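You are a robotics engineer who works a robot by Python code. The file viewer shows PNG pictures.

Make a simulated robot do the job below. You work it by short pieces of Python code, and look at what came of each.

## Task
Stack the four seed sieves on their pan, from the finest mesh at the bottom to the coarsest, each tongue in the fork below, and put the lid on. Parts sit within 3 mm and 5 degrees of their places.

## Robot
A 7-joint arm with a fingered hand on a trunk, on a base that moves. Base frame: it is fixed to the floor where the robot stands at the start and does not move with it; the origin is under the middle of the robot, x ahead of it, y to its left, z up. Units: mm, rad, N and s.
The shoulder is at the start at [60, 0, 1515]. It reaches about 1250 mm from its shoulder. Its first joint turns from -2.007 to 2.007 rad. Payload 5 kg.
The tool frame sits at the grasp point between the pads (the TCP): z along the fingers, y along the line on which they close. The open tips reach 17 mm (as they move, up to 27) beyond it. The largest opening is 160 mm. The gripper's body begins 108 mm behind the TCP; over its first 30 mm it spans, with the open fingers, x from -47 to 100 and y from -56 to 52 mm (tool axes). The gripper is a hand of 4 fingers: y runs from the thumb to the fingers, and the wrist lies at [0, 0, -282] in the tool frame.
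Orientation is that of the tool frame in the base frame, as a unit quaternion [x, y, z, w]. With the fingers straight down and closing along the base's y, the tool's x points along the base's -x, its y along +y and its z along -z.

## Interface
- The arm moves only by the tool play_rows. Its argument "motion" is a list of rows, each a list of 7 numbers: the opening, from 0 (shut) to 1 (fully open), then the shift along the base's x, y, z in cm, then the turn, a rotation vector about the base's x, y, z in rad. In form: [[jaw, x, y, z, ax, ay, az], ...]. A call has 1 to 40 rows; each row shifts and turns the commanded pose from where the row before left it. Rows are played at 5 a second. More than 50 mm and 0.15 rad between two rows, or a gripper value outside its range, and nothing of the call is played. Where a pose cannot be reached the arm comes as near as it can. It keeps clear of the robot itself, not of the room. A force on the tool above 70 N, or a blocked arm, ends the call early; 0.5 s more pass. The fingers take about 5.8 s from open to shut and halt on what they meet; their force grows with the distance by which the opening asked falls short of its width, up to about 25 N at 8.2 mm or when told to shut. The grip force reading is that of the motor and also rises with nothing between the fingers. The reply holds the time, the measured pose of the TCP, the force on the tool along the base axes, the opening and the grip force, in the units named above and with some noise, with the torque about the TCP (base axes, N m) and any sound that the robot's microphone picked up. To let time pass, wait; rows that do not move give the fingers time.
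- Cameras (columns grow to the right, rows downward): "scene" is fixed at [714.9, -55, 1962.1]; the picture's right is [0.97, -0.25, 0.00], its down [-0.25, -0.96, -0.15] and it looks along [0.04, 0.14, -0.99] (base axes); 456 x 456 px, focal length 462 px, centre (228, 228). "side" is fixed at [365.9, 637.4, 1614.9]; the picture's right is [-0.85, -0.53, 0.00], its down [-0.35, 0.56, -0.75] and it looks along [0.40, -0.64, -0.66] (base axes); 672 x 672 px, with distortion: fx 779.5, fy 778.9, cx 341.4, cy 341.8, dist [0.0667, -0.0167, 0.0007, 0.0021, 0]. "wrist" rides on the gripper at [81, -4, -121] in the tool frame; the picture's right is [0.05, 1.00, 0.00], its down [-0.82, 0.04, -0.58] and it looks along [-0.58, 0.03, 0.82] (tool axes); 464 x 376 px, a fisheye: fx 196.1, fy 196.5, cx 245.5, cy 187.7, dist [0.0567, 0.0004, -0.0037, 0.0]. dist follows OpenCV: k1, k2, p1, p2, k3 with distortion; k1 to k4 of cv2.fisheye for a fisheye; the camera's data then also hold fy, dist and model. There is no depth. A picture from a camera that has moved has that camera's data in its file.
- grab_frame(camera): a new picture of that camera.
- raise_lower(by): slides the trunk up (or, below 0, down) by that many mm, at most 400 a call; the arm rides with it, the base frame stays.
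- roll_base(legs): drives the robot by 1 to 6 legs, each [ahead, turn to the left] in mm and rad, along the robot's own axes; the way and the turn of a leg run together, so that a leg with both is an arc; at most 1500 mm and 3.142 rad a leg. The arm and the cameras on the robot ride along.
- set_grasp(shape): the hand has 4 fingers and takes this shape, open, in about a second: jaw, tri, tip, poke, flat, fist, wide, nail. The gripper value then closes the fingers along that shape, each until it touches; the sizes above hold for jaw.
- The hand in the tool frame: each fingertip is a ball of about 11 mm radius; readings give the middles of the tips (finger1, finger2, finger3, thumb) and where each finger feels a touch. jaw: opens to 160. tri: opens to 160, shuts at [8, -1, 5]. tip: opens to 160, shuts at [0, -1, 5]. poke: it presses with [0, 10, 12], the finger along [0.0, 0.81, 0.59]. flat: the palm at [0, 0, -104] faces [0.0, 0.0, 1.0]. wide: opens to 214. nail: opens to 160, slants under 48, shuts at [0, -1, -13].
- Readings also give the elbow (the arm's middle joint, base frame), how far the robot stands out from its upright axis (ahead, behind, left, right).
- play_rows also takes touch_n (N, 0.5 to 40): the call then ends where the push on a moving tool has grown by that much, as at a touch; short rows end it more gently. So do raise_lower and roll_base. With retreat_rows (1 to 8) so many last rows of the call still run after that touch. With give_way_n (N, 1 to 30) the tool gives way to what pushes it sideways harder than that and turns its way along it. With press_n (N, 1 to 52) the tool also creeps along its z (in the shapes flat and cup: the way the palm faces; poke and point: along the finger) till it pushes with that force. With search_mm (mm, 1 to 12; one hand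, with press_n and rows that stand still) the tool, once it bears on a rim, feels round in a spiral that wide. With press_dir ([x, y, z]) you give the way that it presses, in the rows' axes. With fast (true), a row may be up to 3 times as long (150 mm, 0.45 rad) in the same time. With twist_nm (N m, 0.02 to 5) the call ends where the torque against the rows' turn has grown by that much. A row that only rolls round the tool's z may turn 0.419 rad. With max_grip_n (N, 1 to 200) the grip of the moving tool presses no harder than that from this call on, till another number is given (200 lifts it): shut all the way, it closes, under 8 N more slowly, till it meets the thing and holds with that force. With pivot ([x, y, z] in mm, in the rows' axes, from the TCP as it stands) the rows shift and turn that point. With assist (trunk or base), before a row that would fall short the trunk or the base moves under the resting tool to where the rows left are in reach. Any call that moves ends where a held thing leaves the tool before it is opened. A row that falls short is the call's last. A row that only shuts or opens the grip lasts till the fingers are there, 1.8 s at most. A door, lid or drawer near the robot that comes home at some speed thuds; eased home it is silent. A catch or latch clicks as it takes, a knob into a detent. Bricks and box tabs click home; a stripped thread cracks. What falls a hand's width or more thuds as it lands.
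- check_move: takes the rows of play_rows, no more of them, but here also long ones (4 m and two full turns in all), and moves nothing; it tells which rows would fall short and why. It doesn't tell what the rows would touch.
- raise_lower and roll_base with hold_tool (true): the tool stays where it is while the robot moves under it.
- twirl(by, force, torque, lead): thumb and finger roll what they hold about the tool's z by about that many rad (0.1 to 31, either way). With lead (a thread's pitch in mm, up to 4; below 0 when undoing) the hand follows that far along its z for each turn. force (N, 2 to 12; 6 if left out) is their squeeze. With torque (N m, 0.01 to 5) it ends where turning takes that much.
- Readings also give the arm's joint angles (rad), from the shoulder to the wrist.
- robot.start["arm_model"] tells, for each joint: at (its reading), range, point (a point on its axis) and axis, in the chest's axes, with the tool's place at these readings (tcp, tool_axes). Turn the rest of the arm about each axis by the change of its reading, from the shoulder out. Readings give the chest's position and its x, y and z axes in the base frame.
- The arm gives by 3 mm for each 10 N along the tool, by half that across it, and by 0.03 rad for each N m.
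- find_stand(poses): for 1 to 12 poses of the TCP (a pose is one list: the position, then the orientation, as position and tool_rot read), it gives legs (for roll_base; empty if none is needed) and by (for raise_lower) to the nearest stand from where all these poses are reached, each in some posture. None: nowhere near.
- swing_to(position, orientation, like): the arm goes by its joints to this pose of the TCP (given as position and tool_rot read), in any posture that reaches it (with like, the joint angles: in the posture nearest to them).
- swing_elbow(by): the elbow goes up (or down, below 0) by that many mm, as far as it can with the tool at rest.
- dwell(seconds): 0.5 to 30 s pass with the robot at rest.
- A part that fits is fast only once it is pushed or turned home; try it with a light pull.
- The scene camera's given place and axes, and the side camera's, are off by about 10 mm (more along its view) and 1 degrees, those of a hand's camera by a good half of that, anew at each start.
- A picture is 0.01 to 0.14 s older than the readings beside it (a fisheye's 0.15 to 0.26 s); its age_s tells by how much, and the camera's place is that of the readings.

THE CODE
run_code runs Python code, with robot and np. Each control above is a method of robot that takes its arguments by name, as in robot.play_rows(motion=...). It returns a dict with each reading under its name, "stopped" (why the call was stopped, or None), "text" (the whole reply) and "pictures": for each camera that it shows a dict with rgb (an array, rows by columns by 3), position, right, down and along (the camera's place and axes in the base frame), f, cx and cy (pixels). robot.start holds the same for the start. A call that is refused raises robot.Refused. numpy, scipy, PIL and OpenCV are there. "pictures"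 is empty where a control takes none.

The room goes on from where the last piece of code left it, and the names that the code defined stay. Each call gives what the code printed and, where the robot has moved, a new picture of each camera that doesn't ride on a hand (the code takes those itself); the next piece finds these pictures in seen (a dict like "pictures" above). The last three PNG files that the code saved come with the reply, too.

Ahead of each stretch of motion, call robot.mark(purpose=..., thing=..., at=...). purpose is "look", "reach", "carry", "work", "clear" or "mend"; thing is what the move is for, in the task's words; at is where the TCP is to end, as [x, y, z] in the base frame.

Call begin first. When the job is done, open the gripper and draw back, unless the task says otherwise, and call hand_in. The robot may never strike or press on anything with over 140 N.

Request:
begin()

```text
The code runs in /workdir/runs/start0.
t: 0.0
position: [454.6, -387.0, 1114.3]
tool_rot: [0.0, 1.0, 0.0, 0.001]
ft_force: [0.4, 0.1, -0.4]
torque: [0.03, -0.02, 0.04]
grip_width: 160.1
grip_force: 0.0
shape: jaw
fingertips: [[30.0, 90.0, 7.1], [0.3, 90.2, 6.4], [-29.8, 90.0, 6.7], [0.3, -91.9, 5.3]]
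joint angles: [0.899, 0.812, 0.145, 2.07, -0.382, 0.284, -2.0]
elbow: [310.9, -301.0, 1830.2]
trunk travel left (down, up): [-870.0, 120.0]
robot x, y, heading: [-2.6, -2.1, -0.001]
stands out: [519.0, 310.0, 350.0, 495.0]
chest position: [0.5, 0.6, 1514.4]
chest axes: [[1.0, 0.0, -0.0001], [0.0, 1.0, 0.0001], [0.0001, -0.0001, 1.0]]
at 0 s; pictures: scene, side
```

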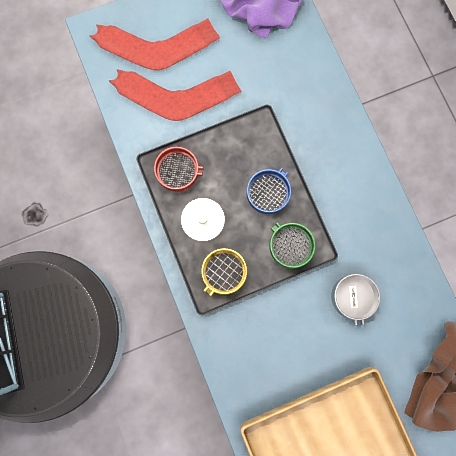

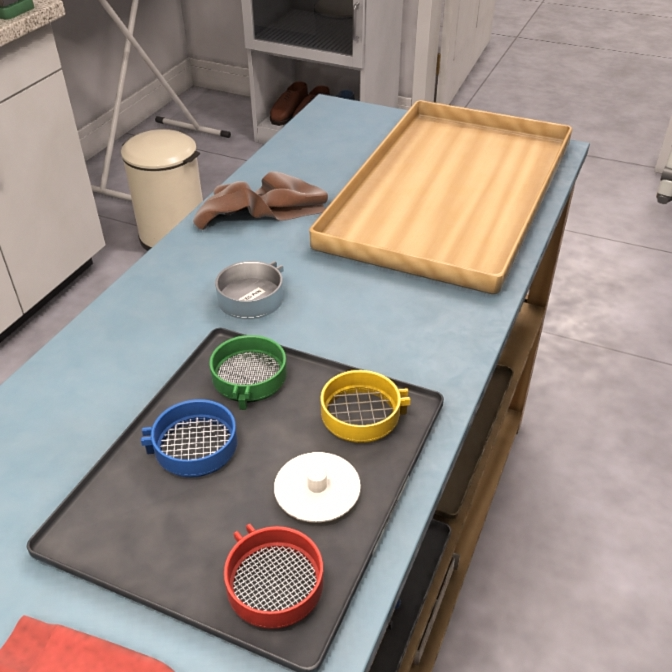

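```python
from PIL import Image
import cv2
print({k:v for k,v in robot.start.items() if k not in('pictures','text')})
P=robot.start['pictures']
for k,p in P.items(): print(k,{a:b for a,b in p.items() if a!='rgb'})
def crop(p,box,s,name):
    im=Image.fromarray(p['rgb'] if isinstance(p,dict) else p).crop(box); im=im.resize((int(im.width*s),int(im.height*s)),Image.BICUBIC); im.save(name)
crop(P['scene'],(130,120,400,340),4.5,'a.png')
crop(P['side'],(120,240,440,640),3.2,'b.png')
w=robot.grab_frame(camera='wrist'); print(w['text'])
Image.fromarray(w['pictures']['wrist']['rgb']).resize((928,752)).save('c.png')
```

```text
{'stopped': None, 't': 0.0, 'position': [454.6, -387.0, 1114.3], 'tool_rot': [0.0, 1.0, 0.0, 0.001], 'ft_force': [0.4, 0.1, -0.4], 'torque': [0.03, -0.02, 0.04], 'grip_width': 160.1, 'grip_force': 0.0, 'shape': 'jaw', 'fingertips': [[30.0, 90.0, 7.1], [0.3, 90.2, 6.4], [-29.8, 90.0, 6.7], [0.3, -91.9, 5.3]], 'joint angles': [0.899, 0.812, 0.145, 2.07, -0.382, 0.284, -2.0], 'elbow': [310.9, -301.0, 1830.2], 'trunk travel left (down, up)': [-870.0, 120.0], 'robot x, y, heading': [-2.6, -2.1, -0.001], 'stands out': [519.0, 310.0, 350.0, 495.0], 'chest position': [0.5, 0.6, 1514.4], 'chest axes': [[1.0, 0.0, -0.0001], [0.0, 1.0, 0.0001], [0.0001, -0.0001, 1.0]], 'arm_model': {'at': [0.89815, 0.81175, 0.14451, 2.07048, -0.38223, 0.28414, -2.00085], 'range': [[-1.95477, 1.95477], [-0.31416, 2.70526], [-2.56563, 2.56563], [0.03491, 2.56563], [-2.86234, 2.86234], [-2.00713, 2.00713], [-3.00197, 3.00197]], 'point': [[59.9, 0.2, -99.9], [59.9, 0.2, 0.1], [127.6, -84.8, 103.2], [308.7, -302.2, 312.7], [374.6, -350.1, 182.4], [454.4, -386.8, -118.4], [454.4, -386.8, -188.4]], 'axis': [[0.0001, -0.0001, -1.0], [0.7822, 0.6231, 0.0], [0.452, -0.5674, 0.6883], [0.7122, 0.6941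, 0.1045], [0.2548, -0.117, -0.9599], [0.4169, 0.909, -0.0001], [0.0001, -0.0002, -1.0]], 'slides': [False, False, False, False, False, False, False], 'tcp': [454.4, -386.8, -400.1], 'tool_axes': [[-1.0, 0.0, -0.0001], [0.0, 1.0, -0.0002], [0.0001, -0.0002, -1.0]]}}
scene {'position': array([ 714.9,  -55. , 1962.1]), 'right': array([ 0.9686, -0.2488,  0.    ]), 'down': array([-0.246 , -0.9577, -0.1493]), 'along': array([ 0.0371,  0.1446, -0.9888]), 'f': 461.9, 'cx': 228.0, 'cy': 228.0, 'age_s': 0.036}
wrist {'position': array([ 373.8, -391.3, 1236.9]), 'right': array([-5.010e-02,  9.988e-01, -1.000e-04]), 'down': array([0.8152, 0.041 , 0.5777]), 'along': array([ 0.5771,  0.0288, -0.8162]), 'f': 196.1, 'cx': 245.5, 'cy': 187.7, 'fy': 196.5, 'dist': array([ 0.0567,  0.0004, -0.0037,  0.    ]), 'model': 'fisheye', 'age_s': 0.216}
side {'position': array([ 365.9,  637.4, 1614.9]), 'right': array([-0.8464, -0.5326,  0.    ]), 'down': array([-0.3512,  0.5581, -0.7518]), 'along': array([ 0.4004, -0.6363, -0.6594]), 'f': 779.5, 'cx': 341.4, 'cy': 341.8, 'fy': 778.9, 'dist': array([ 0.0667, -0.0167,  0.0007,  0.0021,  0.    ]), 'model': 'radial', 'age_s': 0.036}
taken
at 0 s; pictures: a.png, b.png, c.png
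```

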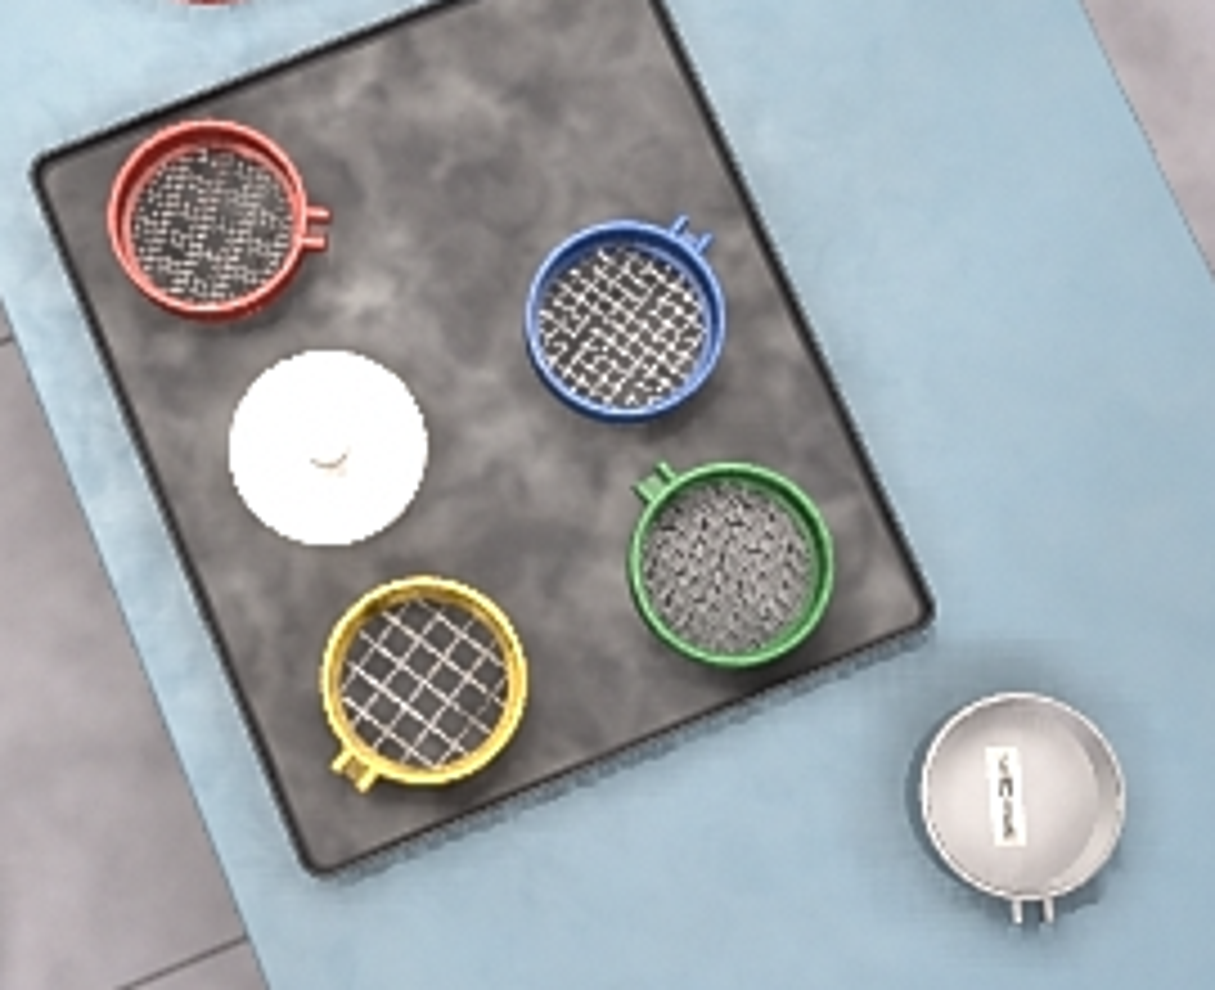

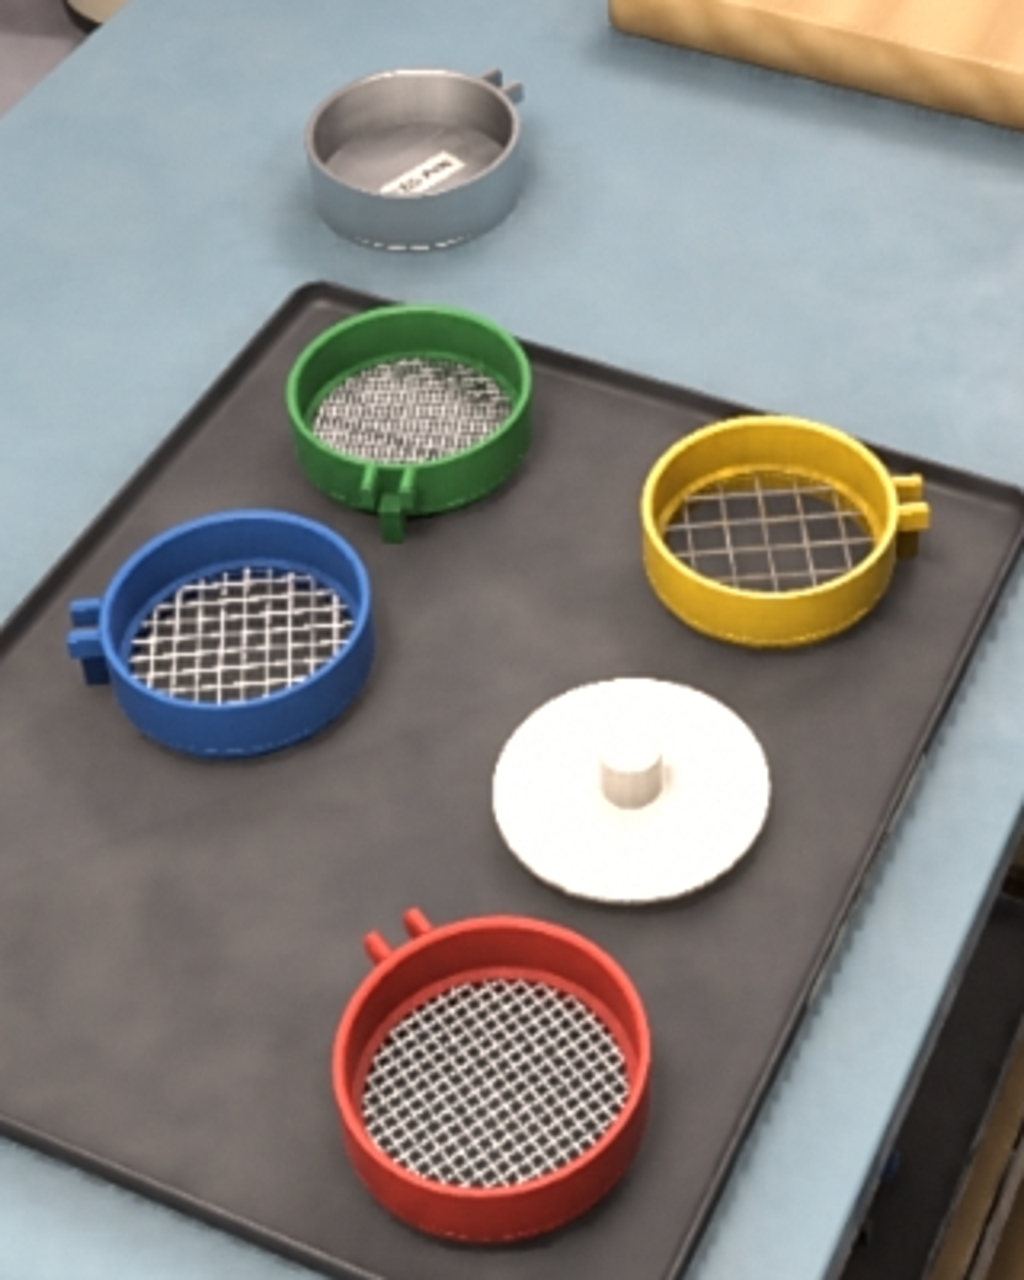

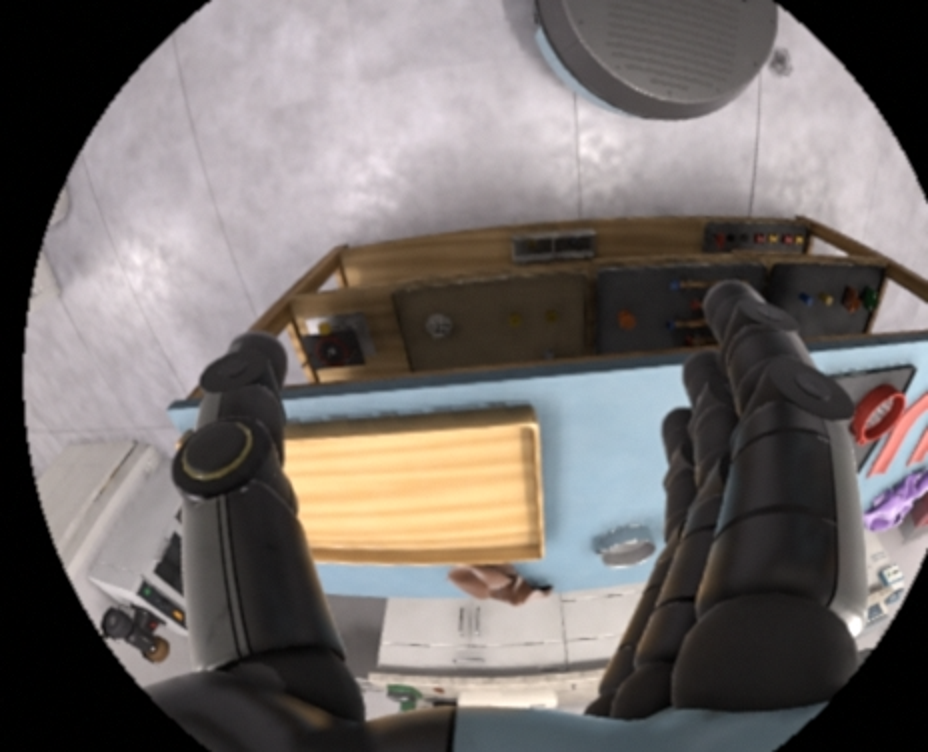

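```python
from scipy.spatial.transform import Rotation as Rot
from scipy.optimize import least_squares
def grab(cam,n=1):
    ps=[robot.grab_frame(camera=cam)['pictures'][cam] for i in range(n)]
    p=dict(ps[-1]); p['rgbf']=np.mean([q['rgb'].astype(float) for q in ps],0); p['rgb']=p['rgbf'].round().astype(np.uint8)
    for k in ('position','right','down','along'): p[k]=np.mean([q[k] for q in ps],0)
    return p
def camR(p):
    R=np.array([p['right'],p['down'],p['along']]); u,s,vt=np.linalg.svd(R); return u@vt
def proj(p,X):
    X=np.atleast_2d(X); c=(X-p['position'])@camR(p).T
    fx=p['f'];fy=p.get('fy',fx)
    if p.get('model')=='fisheye':
        r=np.hypot(c[:,0],c[:,1]); th=np.arctan2(r,c[:,2]); k=p['dist']
        td=th*(1+k[0]*th**2+k[1]*th**4+k[2]*th**6+k[3]*th**8)
        x=c[:,0]/np.maximum(r,1e-9)*td;y=c[:,1]/np.maximum(r,1e-9)*td
    else:
        x=c[:,0]/c[:,2];y=c[:,1]/c[:,2]
        if 'dist' in p:
            k1,k2,p1,p2,k3=p['dist'];r2=x*x+y*y;g=1+k1*r2+k2*r2**2+k3*r2**3
            x,y=x*g+2*p1*x*y+p2*(r2+2*x*x),y*g+p1*(r2+2*y*y)+2*p2*x*y
    return np.c_[fx*x+p['cx'],fy*y+p['cy']]
def ray(p,uv):
    uv=np.atleast_2d(np.array(uv,float)); fx=p['f'];fy=p.get('fy',fx)
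    x=(uv[:,0]-p['cx'])/fx;y=(uv[:,1]-p['cy'])/fy
    if p.get('model')=='fisheye':
        td=np.hypot(x,y);th=td.copy();k=p['dist']
        for i in range(30): th=td/(1+k[0]*th**2+k[1]*th**4+k[2]*th**6+k[3]*th**8)
        d=np.c_[np.sin(th)*x/td,np.sin(th)*y/td,np.cos(th)]
    else:
        if 'dist' in p:
            q=cv2.undistortPoints(np.c_[x,y].reshape(-1,1,2),np.eye(3),np.array(p['dist'])).reshape(-1,2);x,y=q.T
        d=np.c_[x,y,np.ones(len(x))]
    d=d@camR(p); return d/np.linalg.norm(d,axis=1)[:,None]
def onz(p,uv,z):
    d=ray(p,uv); t=(z-p['position'][2])/d[:,2]; return p['position']+d*t[:,None]
def tri(obs):
    A=np.zeros((3,3));b=np.zeros(3)
    for p,uv in obs:
        d=ray(p,uv)[0];M=np.eye(3)-np.outer(d,d);A+=M;b+=M@p['position']
    X=np.linalg.solve(A,b)
    return X,[np.round(proj(p,X)[0]-uv,1) for p,uv in obs]
np.set_printoptions(precision=2,suppress=True,linewidth=150)
S0=grab('scene',8);D0=grab('side',8);W0=grab('wrist',6)
sa=lambda x,y:(130+x/4.5-.5,120+y/4.5-.5); sb=lambda x,y:(120+x/3.2-.5,240+y/3.2-.5)
for n,a,b in [('pan',(1023,795),(413,133)),('green',(731,563),(409,386)),('blue',(626,319),(236,608)),('yellow',(425,679),(770,508)),('red',(208,217),(492,1055)),('lid',(329,447),(631,789))]:
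    print(n,tri([(S0,sa(*a)),(D0,sb(*b))]))
def mont(items,name,cols=3):
    ims=[Image.fromarray(p['rgb']).crop((int(c[0]-h),int(c[1]-h),int(c[0]+h),int(c[1]+h))).resize((480,480),Image.BICUBIC) for p,c,h in items]
    M=Image.new('RGB',(480*cols,480*((len(ims)+cols-1)//cols)))
    for i,m in enumerate(ims): M.paste(m,(480*(i%cols),480*(i//cols)))
    M.save(name)
mont([(D0,c,60) for c in [(250,288),(248,370),(190,438),(365,405),(274,575),(317,486)]],'a.png')
mont([(S0,c,32) for c in [(357,298),(292,245),(269,190),(224,272),(178,168),(203,219)]],'b.png')
```

```text
pan (array([1011.08, -123.26,  875.27]), [array([ 1.6, -1.7]), array([3.5, 0.5])])
green (array([895.96,  30.16, 881.75]), [array([ 1.6, -1.7]), array([3.9, 0.5])])
blue (array([876.02, 169.62, 881.36]), [array([ 1.2, -1.4]), array([3.4, 0.5])])
yellow (array([725.58,  10.69, 882.36]), [array([ 1.5, -1.4]), array([3.6, 0.3])])
red (array([673.11, 278.59, 882.65]), [array([ 1.1, -1.1]), array([3.5, 0.3])])
lid (array([705.92, 145.73, 857.53]), [array([ 1.2, -1.2]), array([3.4, 0.3])])
at 0 s; pictures: a.png, b.png
```

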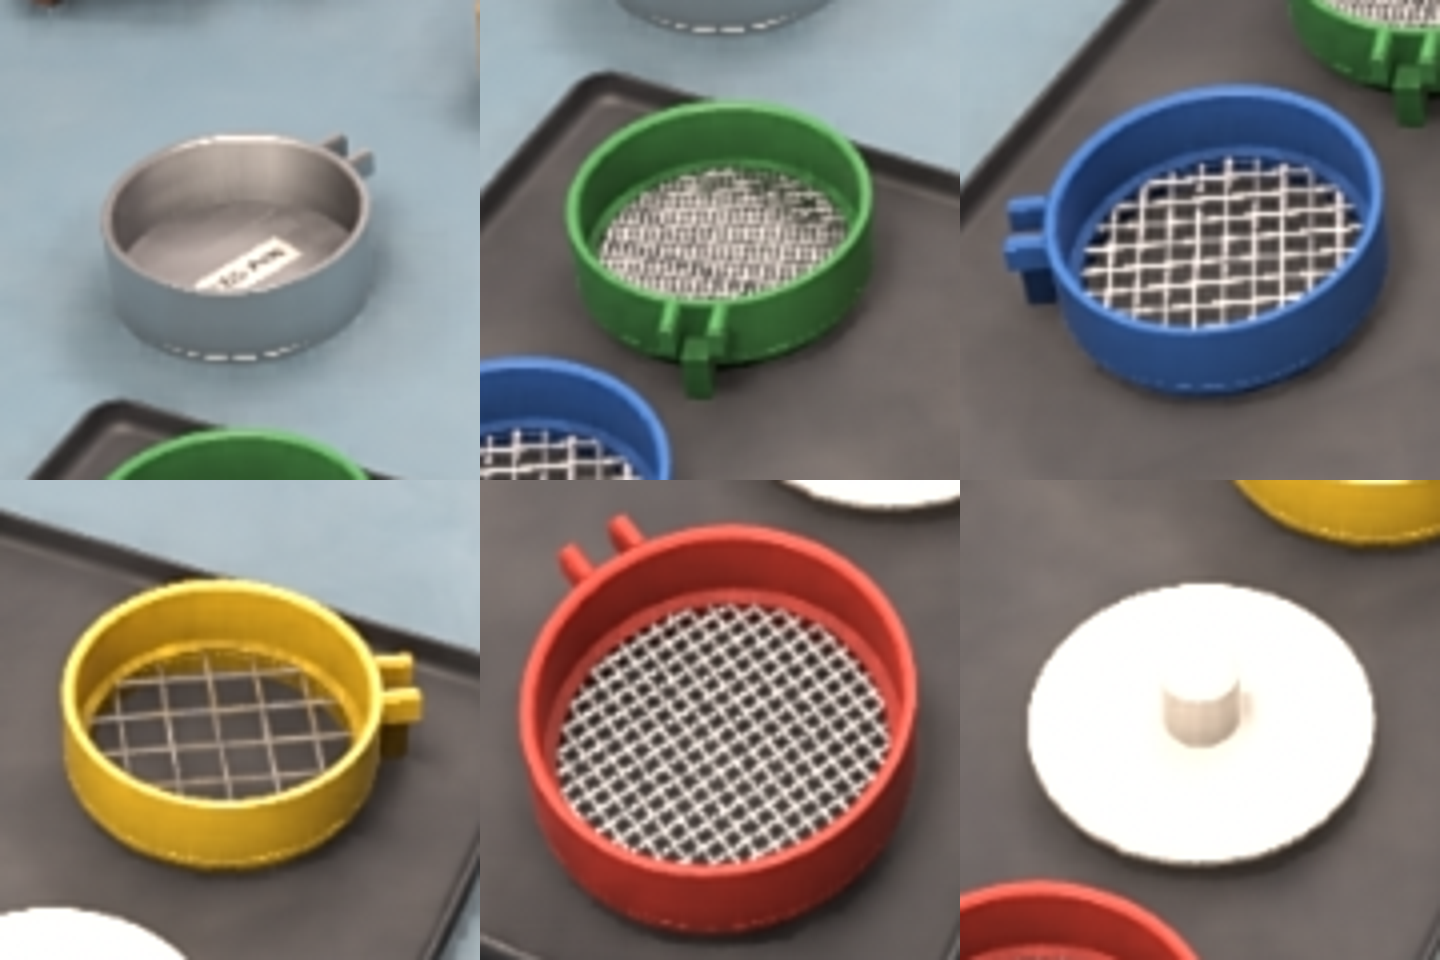

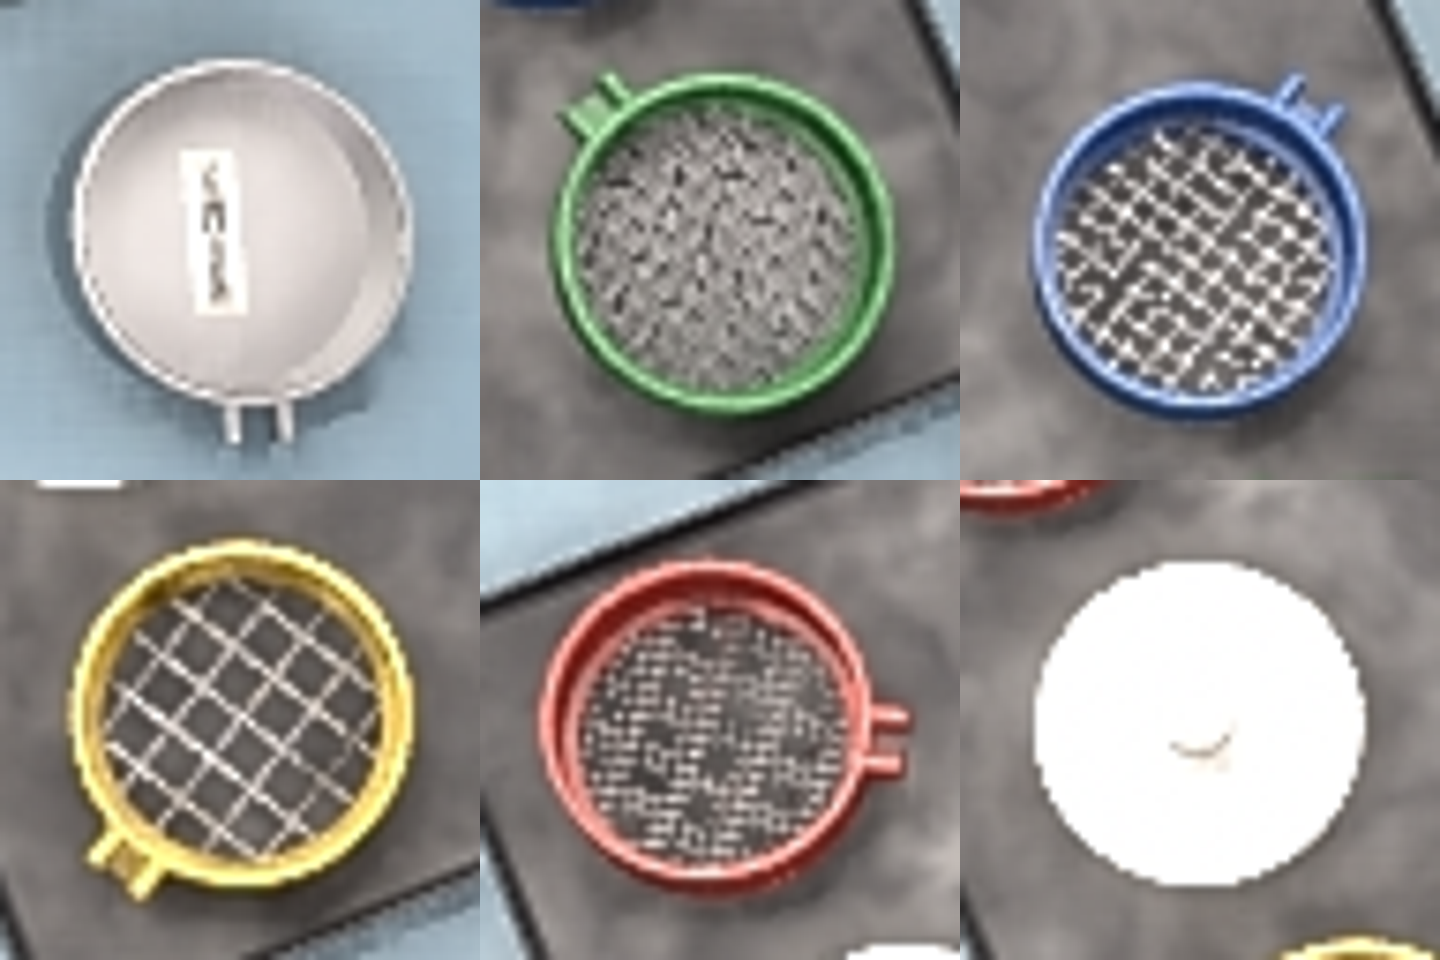

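```python
cs=[(357,298),(292,245),(269,190),(224,272),(178,168),(203,219)]
cd=[(250,288),(248,370),(190,438),(365,405),(274,575),(317,486)]
names=['pan','green','blue','yellow','red','lid']
def ms(x,y):
    i=int(x//480)+3*int(y//480); return np.array([cs[i][0]-32+(x%480)/7.5-.5,cs[i][1]-32+(y%480)/7.5-.5])
def md(x,y):
    i=int(x//480)+3*int(y//480); return np.array([cd[i][0]-60+(x%480)/4-.5,cd[i][1]-60+(y%480)/4-.5])
info={'pan':((242,232),(233,442),(287,440),875),'green':((724,242),(566,114),(606,76),882),'blue':((1200,245),(1298,76),(1338,107),882),'yellow':((242,714),(94,862),(140,897),882),'red':((705,720),(907,714),(903,765),882)}
obj={}
for n,(c,a,b,z) in info.items():
    C,A,B=onz(S0,[ms(*c),ms(*a),ms(*b)],z); m=(A+B)/2-C
    obj[n]=np.r_[C,np.arctan2(m[1],m[0])]
    print(n,C,np.degrees(obj[n][3]),np.linalg.norm(m),np.linalg.norm(A-B))
print('dia',np.linalg.norm(np.diff(onz(S0,[ms(553,242),ms(894,242)],882),axis=0)),np.linalg.norm(np.diff(onz(D0,[md(520,705),md(917,705)],882),axis=0)))
print('lid',onz(S0,[ms(1200,723)],857))
print('table edge',onz(S0,[(66,18),(150,235),(237,455)],840))
print('base',onz(S0,[(125,335),(38,252),(38,423)],300))
print('table edge wrist',onz(W0,[(100,201),(250,187),(330,179)],840),onz(W0,[(313.5,275.5)],875))
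def Rt(psi): return Rot.from_rotvec([0,0,psi])*Rot.from_quat([0,1,0,0])
def pose(p,psi): return list(map(float,p))+list(map(float,Rt(np.radians(psi)).as_quat()))
print(robot.find_stand(poses=[pose([896,30,870],-79),pose([1011,-123,900],61),pose([1011,-123,1080],-90),pose([673,278,870],0),pose([876,170,870],38),pose([725,10,870],18)])['text'])
```

```text
pan [1005.99 -126.66  875.  ] -101.80335667223505 63.67565365921097 16.650872393362434
green [891.4   26.86 882.  ] 117.97255308691777 63.17742139489884 17.644136074316243
blue [872.17 167.57 882.  ] 38.22656392001648 63.5779127070363 16.312549452075217
yellow [720.83   7.86 882.  ] -141.49653609971494 63.89410361027182 17.842974398149178
red [669.5  277.44 882.  ] -20.132107653163114 64.71378854989956 16.93578665109527
dia 106.93686879346293 105.49315700338387
lid [[702.01 143.64 857.  ]]
table edge [[ 482.5   758.05  840.  ]
 [ 567.52  139.86  840.  ]
 [ 646.33 -404.58  840.  ]]
base [[ 331.85  -90.36  300.  ]
 [  91.    273.87  300.  ]
 [ -20.13 -303.69  300.  ]]
table edge wrist [[ 727.85 -828.08  840.  ]
 [ 651.72 -366.27  840.  ]
 [ 616.75 -164.9   840.  ]] [[1024.64  -99.63  875.  ]]
legs: [[225.0, 0.0]]
by: -100.0
at 0 s; pictures: scene, side
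```

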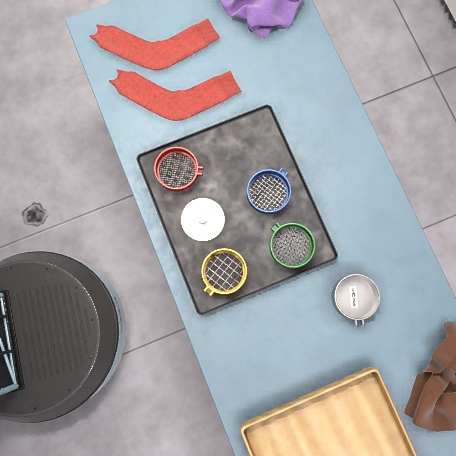

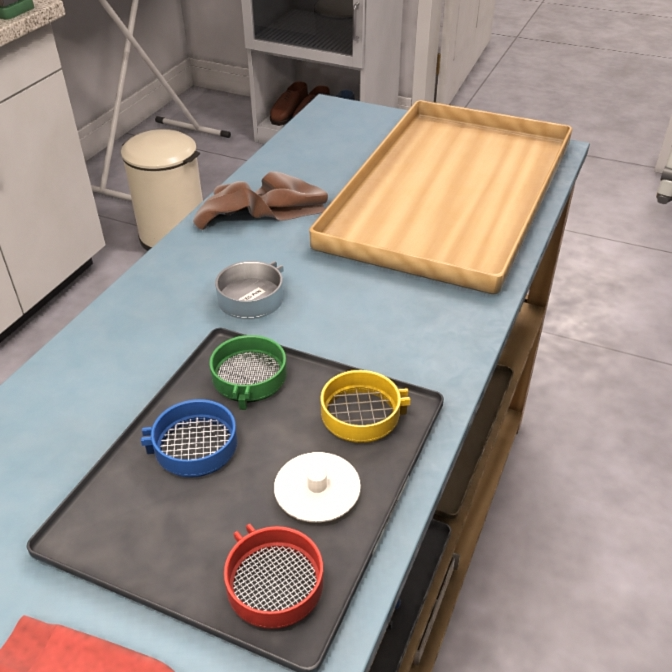

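```python
robot.mark(purpose='reach',thing='finest seed sieve (green)',at=[645,-387,1114])
r=robot.roll_base(legs=[[190,0]]); print(r['text'])
W1=grab('wrist',6); print({a:b for a,b in W1.items() if a not in('rgb','rgbf')})
Image.fromarray(W1['rgb']).resize((1392,1128),Image.BICUBIC).save('c.png')
```

```text
t: 1.8
position: [642.5, -388.9, 1114.5]
tool_rot: [0.001, 1.0, 0.0, 0.001]
ft_force: [0.8, -0.2, 0.0]
torque: [-0.02, 0.03, -0.05]
grip_width: 160.1
grip_force: 0.1
shape: jaw
fingertips: [[30.0, 90.0, 7.1], [0.3, 90.2, 6.4], [-29.8, 90.0, 6.7], [0.3, -91.9, 5.3]]
joint angles: [0.897, 0.812, 0.145, 2.07, -0.382, 0.284, -2.0]
elbow: [497.5, -301.8, 1829.3]
trunk travel left (down, up): [-870.0, 120.0]
robot x, y, heading: [185.8, -2.2, -0.003]
stands out: [520.0, 310.0, 350.0, 495.0]
chest position: [189.6, -1.9, 1515.6]
chest axes: [[1.0, -0.0026, -0.0006], [0.0026, 1.0, 0.0002], [0.0006, -0.0002, 1.0]]
{'position': array([ 562.5, -392.3, 1236. ]), 'right': array([-0.05,  1.  ,  0.  ]), 'down': array([0.82, 0.04, 0.58]), 'along': array([ 0.58,  0.03, -0.82]), 'f': 196.1, 'cx': 245.5, 'cy': 187.7, 'fy': 196.5, 'dist': array([ 0.06,  0.  , -0.  ,  0.  ]), 'model': 'fisheye', 'age_s': 0.227}
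at 2 s; pictures: scene, side, c.png
```

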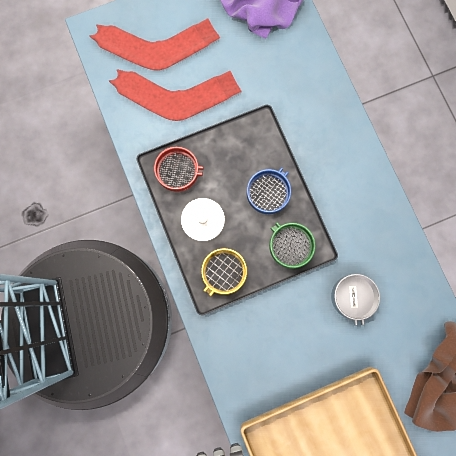

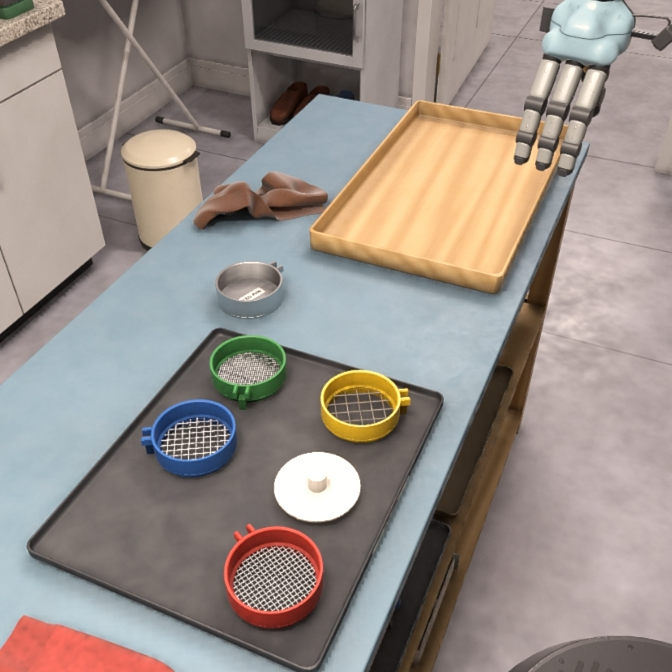

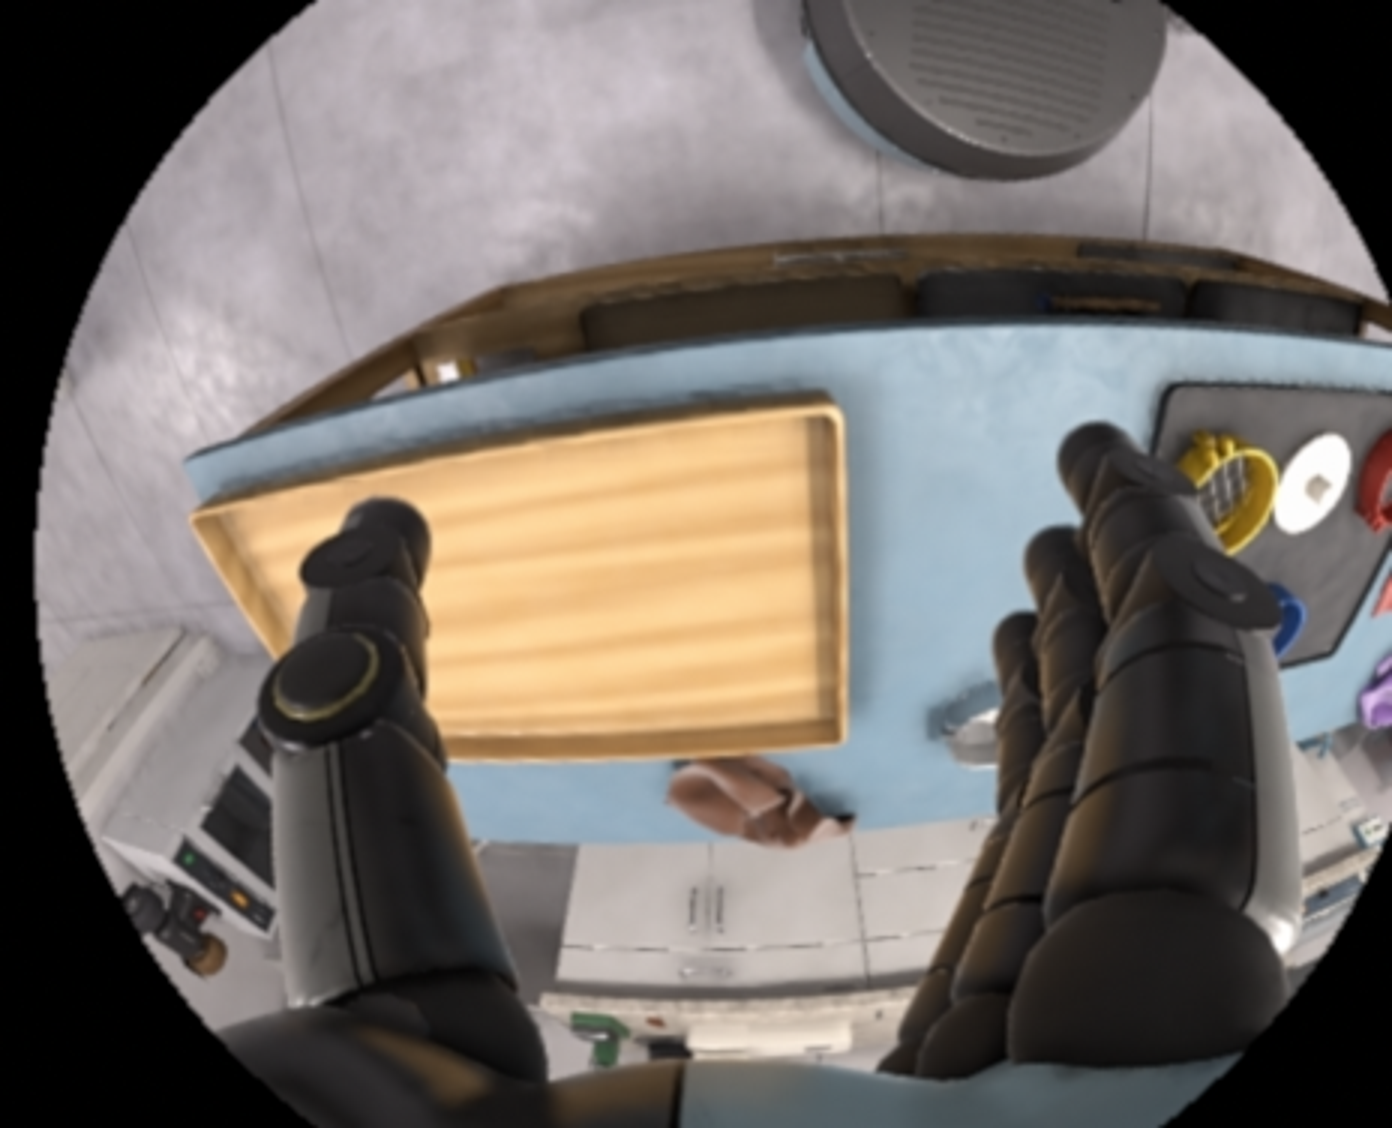

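```python
S1=grab('scene',6);D1=grab('side',6);r1=r
W1b=grab('wrist',30)
Rtool=Rot.from_rotvec([0,0,-0.0025]).as_matrix()@Rt(0).as_matrix()
M_R=camR(W1b)@Rtool; M_t=np.array([81,-4,-121.]);print(M_R.round(4).tolist(),Rtool.T@(W1b['position']-r['position']), Rt(0).as_matrix().T@(W0['position']-robot.start['position']))
def toolpose(w):
    R=camR(w).T@M_R; return w['position']-R@M_t,R
def psi_of(R): return np.degrees(np.arctan2(-R[1,0],-R[0,0]))
cmd={'p':np.array(r['position'],float),'psi':-0.15,'j':1.0}
def path_rows(pts,psi=None,j=None,step=40,turn=(0,1),jr=(0,1),ease=True,nmin=1):
    pts=np.array([cmd['p']]+[np.array(q,float) for q in pts])
    psi=cmd['psi'] if psi is None else psi; j=cmd['j'] if j is None else j
    for it in range(3):
        if len(pts)>2:
            q=[pts[0]]
            for i in range(1,len(pts)-1):
                a,b,c=pts[i-1],pts[i],pts[i+1]; la,lc=np.linalg.norm(a-b),np.linalg.norm(c-b)
                q+=[b+(a-b)*min(.25,25/la),b+(c-b)*min(.25,25/lc)]
            pts=np.array(q+[pts[-1]])
    s=np.r_[0,np.cumsum(np.linalg.norm(np.diff(pts,axis=0),axis=1)+1e-9)]
    for n in range(nmin,41):
        t=np.linspace(0,1,n+1); u=(0.5*t+0.5*(3*t*t-2*t**3)) if ease else t
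        P=np.c_[[np.interp(u*s[-1],s,pts[:,k]) for k in range(3)]].T
        A=np.radians(psi-cmd['psi'])*np.clip((u-turn[0])/(turn[1]-turn[0]),0,1)
        J=cmd['j']+(j-cmd['j'])*np.clip((u-jr[0])/(jr[1]-jr[0]),0,1)
        dP=np.diff(P,axis=0);dA=np.diff(A)
        if np.linalg.norm(dP,axis=1).max()<=step+1e-6 and np.abs(dA).max()<=0.145: break
    else: raise Exception('too long')
    return [[float(J[i+1]),*map(float,dP[i]/10),0,0,float(dA[i])] for i in range(n)],{'p':pts[-1],'psi':psi,'j':j}
def show(r):
    print({k:r.get(k) for k in ('t','stopped','position','ft_force','torque','grip_width','grip_force','fingertips','joint angles')},'psi',round(psi_of(Rot.from_quat(r['tool_rot']).as_matrix()),2))
    print({k:v for k,v in r.items() if k not in robot.start and k not in('pictures','text')})
def go(pts,psi=None,j=None,step=40,turn=(0,1),jr=(0,1),ease=True,nmin=1,**kw):
    global last
    rows,new=path_rows(pts,psi,j,step,turn,jr,ease,nmin)
    r=robot.play_rows(motion=rows,**kw); cmd.update(new); last=r
    if r['stopped']: cmd['p']=np.array(r['position'],float)
    show(r); return r
views=[]
def snap(tag,n=8):
    v={'tag':tag,'w':grab('wrist',2*n),'s':grab('scene',4),'d':grab('side',4),'r':last}
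    v['p'],v['R']=toolpose(v['w']); views.append(v); print(tag,len(views)-1,v['p'],round(psi_of(v['R']),2),v['R'][:,2].round(4).tolist())
    Image.fromarray(v['w']['rgb']).resize((1392,1128),Image.BICUBIC).save('c.png'); return v
rows,_=path_rows([[893,30,975]],-82,0.87)
print(robot.check_move(motion=rows)['text'])
robot.mark(purpose='reach',thing='finest seed sieve (green)',at=[893,30,975])
go([[893,30,975]],-82,0.87); v=snap('above green')
```

```text
[[0.0524, 0.9986, -0.0019], [-0.8152, 0.0417, -0.5777], [-0.5768, 0.0319, 0.8163]] [  79.99   -3.6  -121.5 ] [  80.8   -4.3 -122.6]
every row is in reach
fingertips at the last pose, as now bent (base frame): [[977.0, 73.0, 968.0], [981.0, 43.0, 968.0], [985.0, 13.0, 968.0], [801.0, 17.0, 971.0]]
{'t': 5.5, 'stopped': None, 'position': [891.9, 30.3, 974.7], 'ft_force': [0.7, 0.8, -0.2], 'torque': [0.01, -0.01, 0.03], 'grip_width': 139.5, 'grip_force': 0.1, 'fingertips': [[30.2, 79.9, 7.0], [-0.3, 80.0, 7.3], [-29.4, 80.1, 6.8], [-1.0, -80.4, 4.4]], 'joint angles': [-0.197, 1.15, -0.187, 1.712, 0.534, 0.33, -0.532]} psi -81.97
{"joints allow a turn about the tool's z of": [4.014, -3.84]}
above green 0 [890.61  29.94 975.97] -81.96 [-0.0023, -0.0051, -1.0]
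at 5 s; pictures: scene, side, c.png
```

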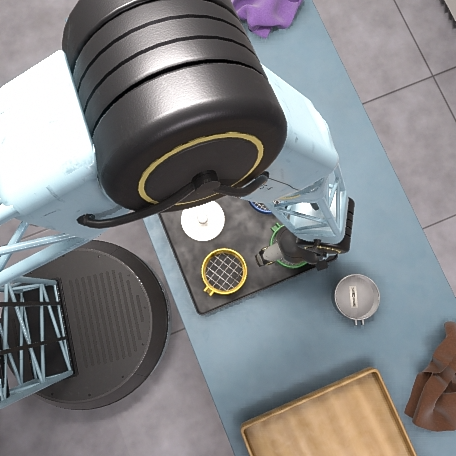

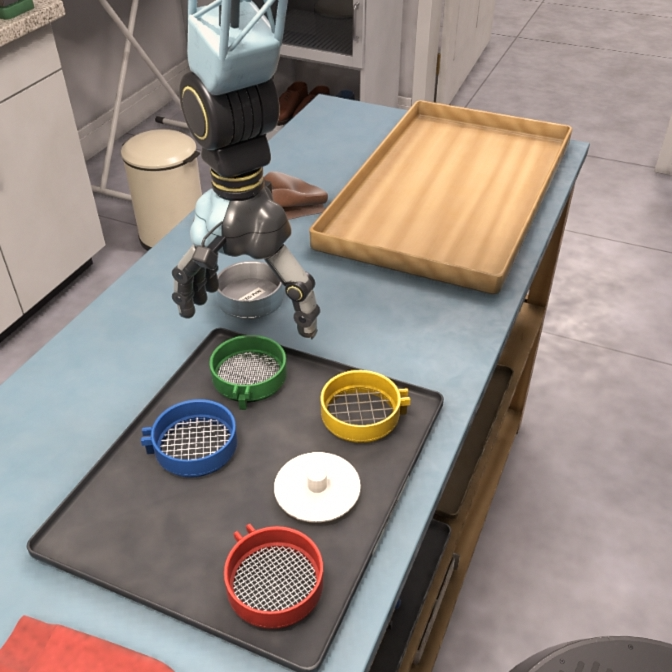

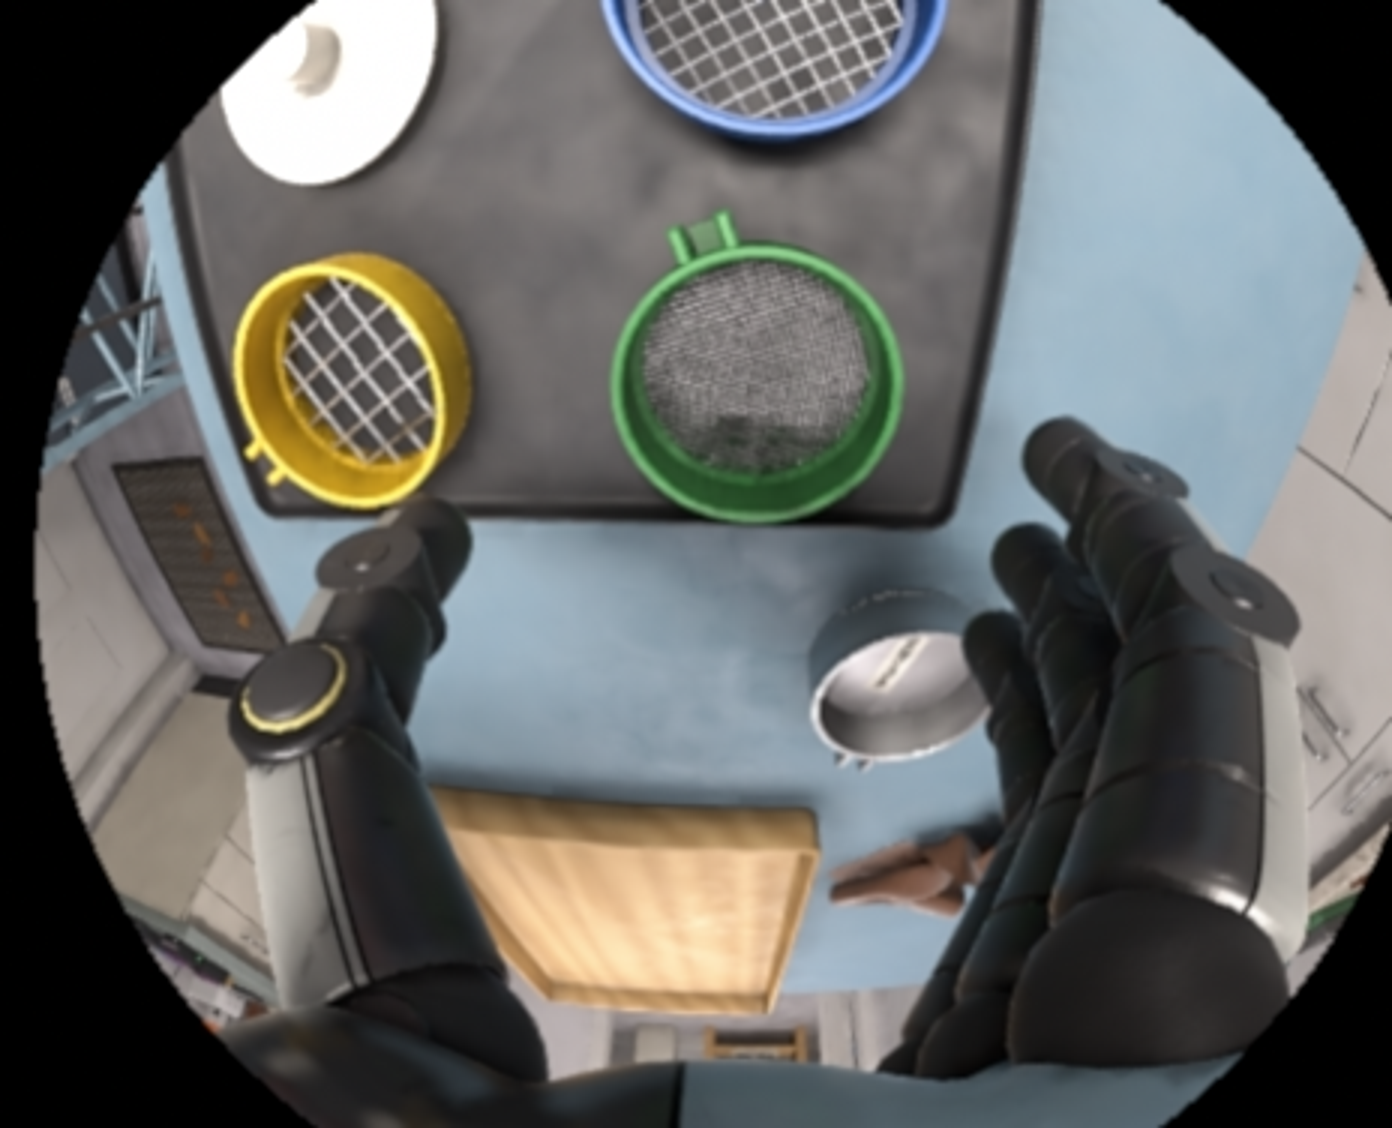

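```python
ps=[robot.grab_frame(camera='wrist') for i in range(5)]
for q in ps: print(q['pictures']['wrist']['position'],q['pictures']['wrist']['along'].tolist(), q['pictures']['wrist']['rgb'][100,100])
print(ps[0].keys(), last['tool_rot'])
def overlay(p,curves,box,s,name=None):
    im=Image.fromarray(p['rgb']).crop(box); im=np.array(im.resize((int(im.width*s),int(im.height*s)),Image.BICUBIC))
    for uv,col in curves:
        for u in np.atleast_2d(uv):
            if np.all(np.isfinite(u)) and abs(u).max()<3000: cv2.circle(im,(int(round(((u[0]+.5-box[0])*s-.5)*16)),int(round(((u[1]+.5-box[1])*s-.5)*16))),18,col,-1,cv2.LINE_AA,4)
    if name: Image.fromarray(im).save(name)
    return im
def sphere(p,C,rad,n=30):
    d=C-p['position'];d/=np.linalg.norm(d);a=np.cross(d,[0.3,0.5,1]);a/=np.linalg.norm(a);b=np.cross(d,a);t=np.linspace(0,2*np.pi,n,endpoint=False)[:,None]
    return proj(p,C+rad*(a*np.cos(t)+b*np.sin(t)))
def circ(C,rad,n=72,dz=0):
    t=np.linspace(0,2*np.pi,n,endpoint=False); return np.array(C[:3])+np.c_[rad*np.cos(t),rad*np.sin(t),0*t+dz]
tips=v['p']+np.array(last['fingertips'])@v['R'].T
overlay(v['w'],[(sphere(v['w'],t,11),(255,0,0)) for t in tips]+[(proj(v['w'],circ(o,53)),(255,0,255)) for o in obj.values()],(60,0,400,280),4,'a.png')
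a=overlay(v['d'],[(sphere(v['d'],t,11,16),(255,0,0)) for t in tips],(160,260,340,350),7)
tips1=np.array(r1['position'])+np.array(r1['fingertips'])@Rtool.T
b=overlay(D1,[(sphere(D1,t,11,16),(255,0,0)) for t in tips1],(460,100,640,190),7)
Image.fromarray(np.vstack([a,b])).save('b.png')
a=overlay(v['s'],[(sphere(v['s'],t,11,16),(255,0,0)) for t in tips],(240,220,360,290),9)
b=overlay(S1,[(sphere(S1,t,11,16),(255,0,0)) for t in tips1],(160,426,280,466),9)
Image.fromarray(np.vstack([a,b])).save('c.png')
```

```text
[ 875.6  110.2 1096.6] [0.1103, -0.5708, -0.8136] [96 73 26]
[ 875.6  110.2 1096.6] [0.1103, -0.5708, -0.8136] [94 71 26]
[ 875.6  110.2 1096.6] [0.1103, -0.5708, -0.8136] [104  80  30]
[ 875.6  110.2 1096.6] [0.1103, -0.5708, -0.8136] [91 69 25]
[ 875.6  110.2 1096.6] [0.1103, -0.5708, -0.8136] [97 75 27]
dict_keys(['stopped', 'text', 'taken', 'pictures']) [0.656, 0.755, -0.002, 0.001]
at 5 s; pictures: a.png, b.png, c.png
```

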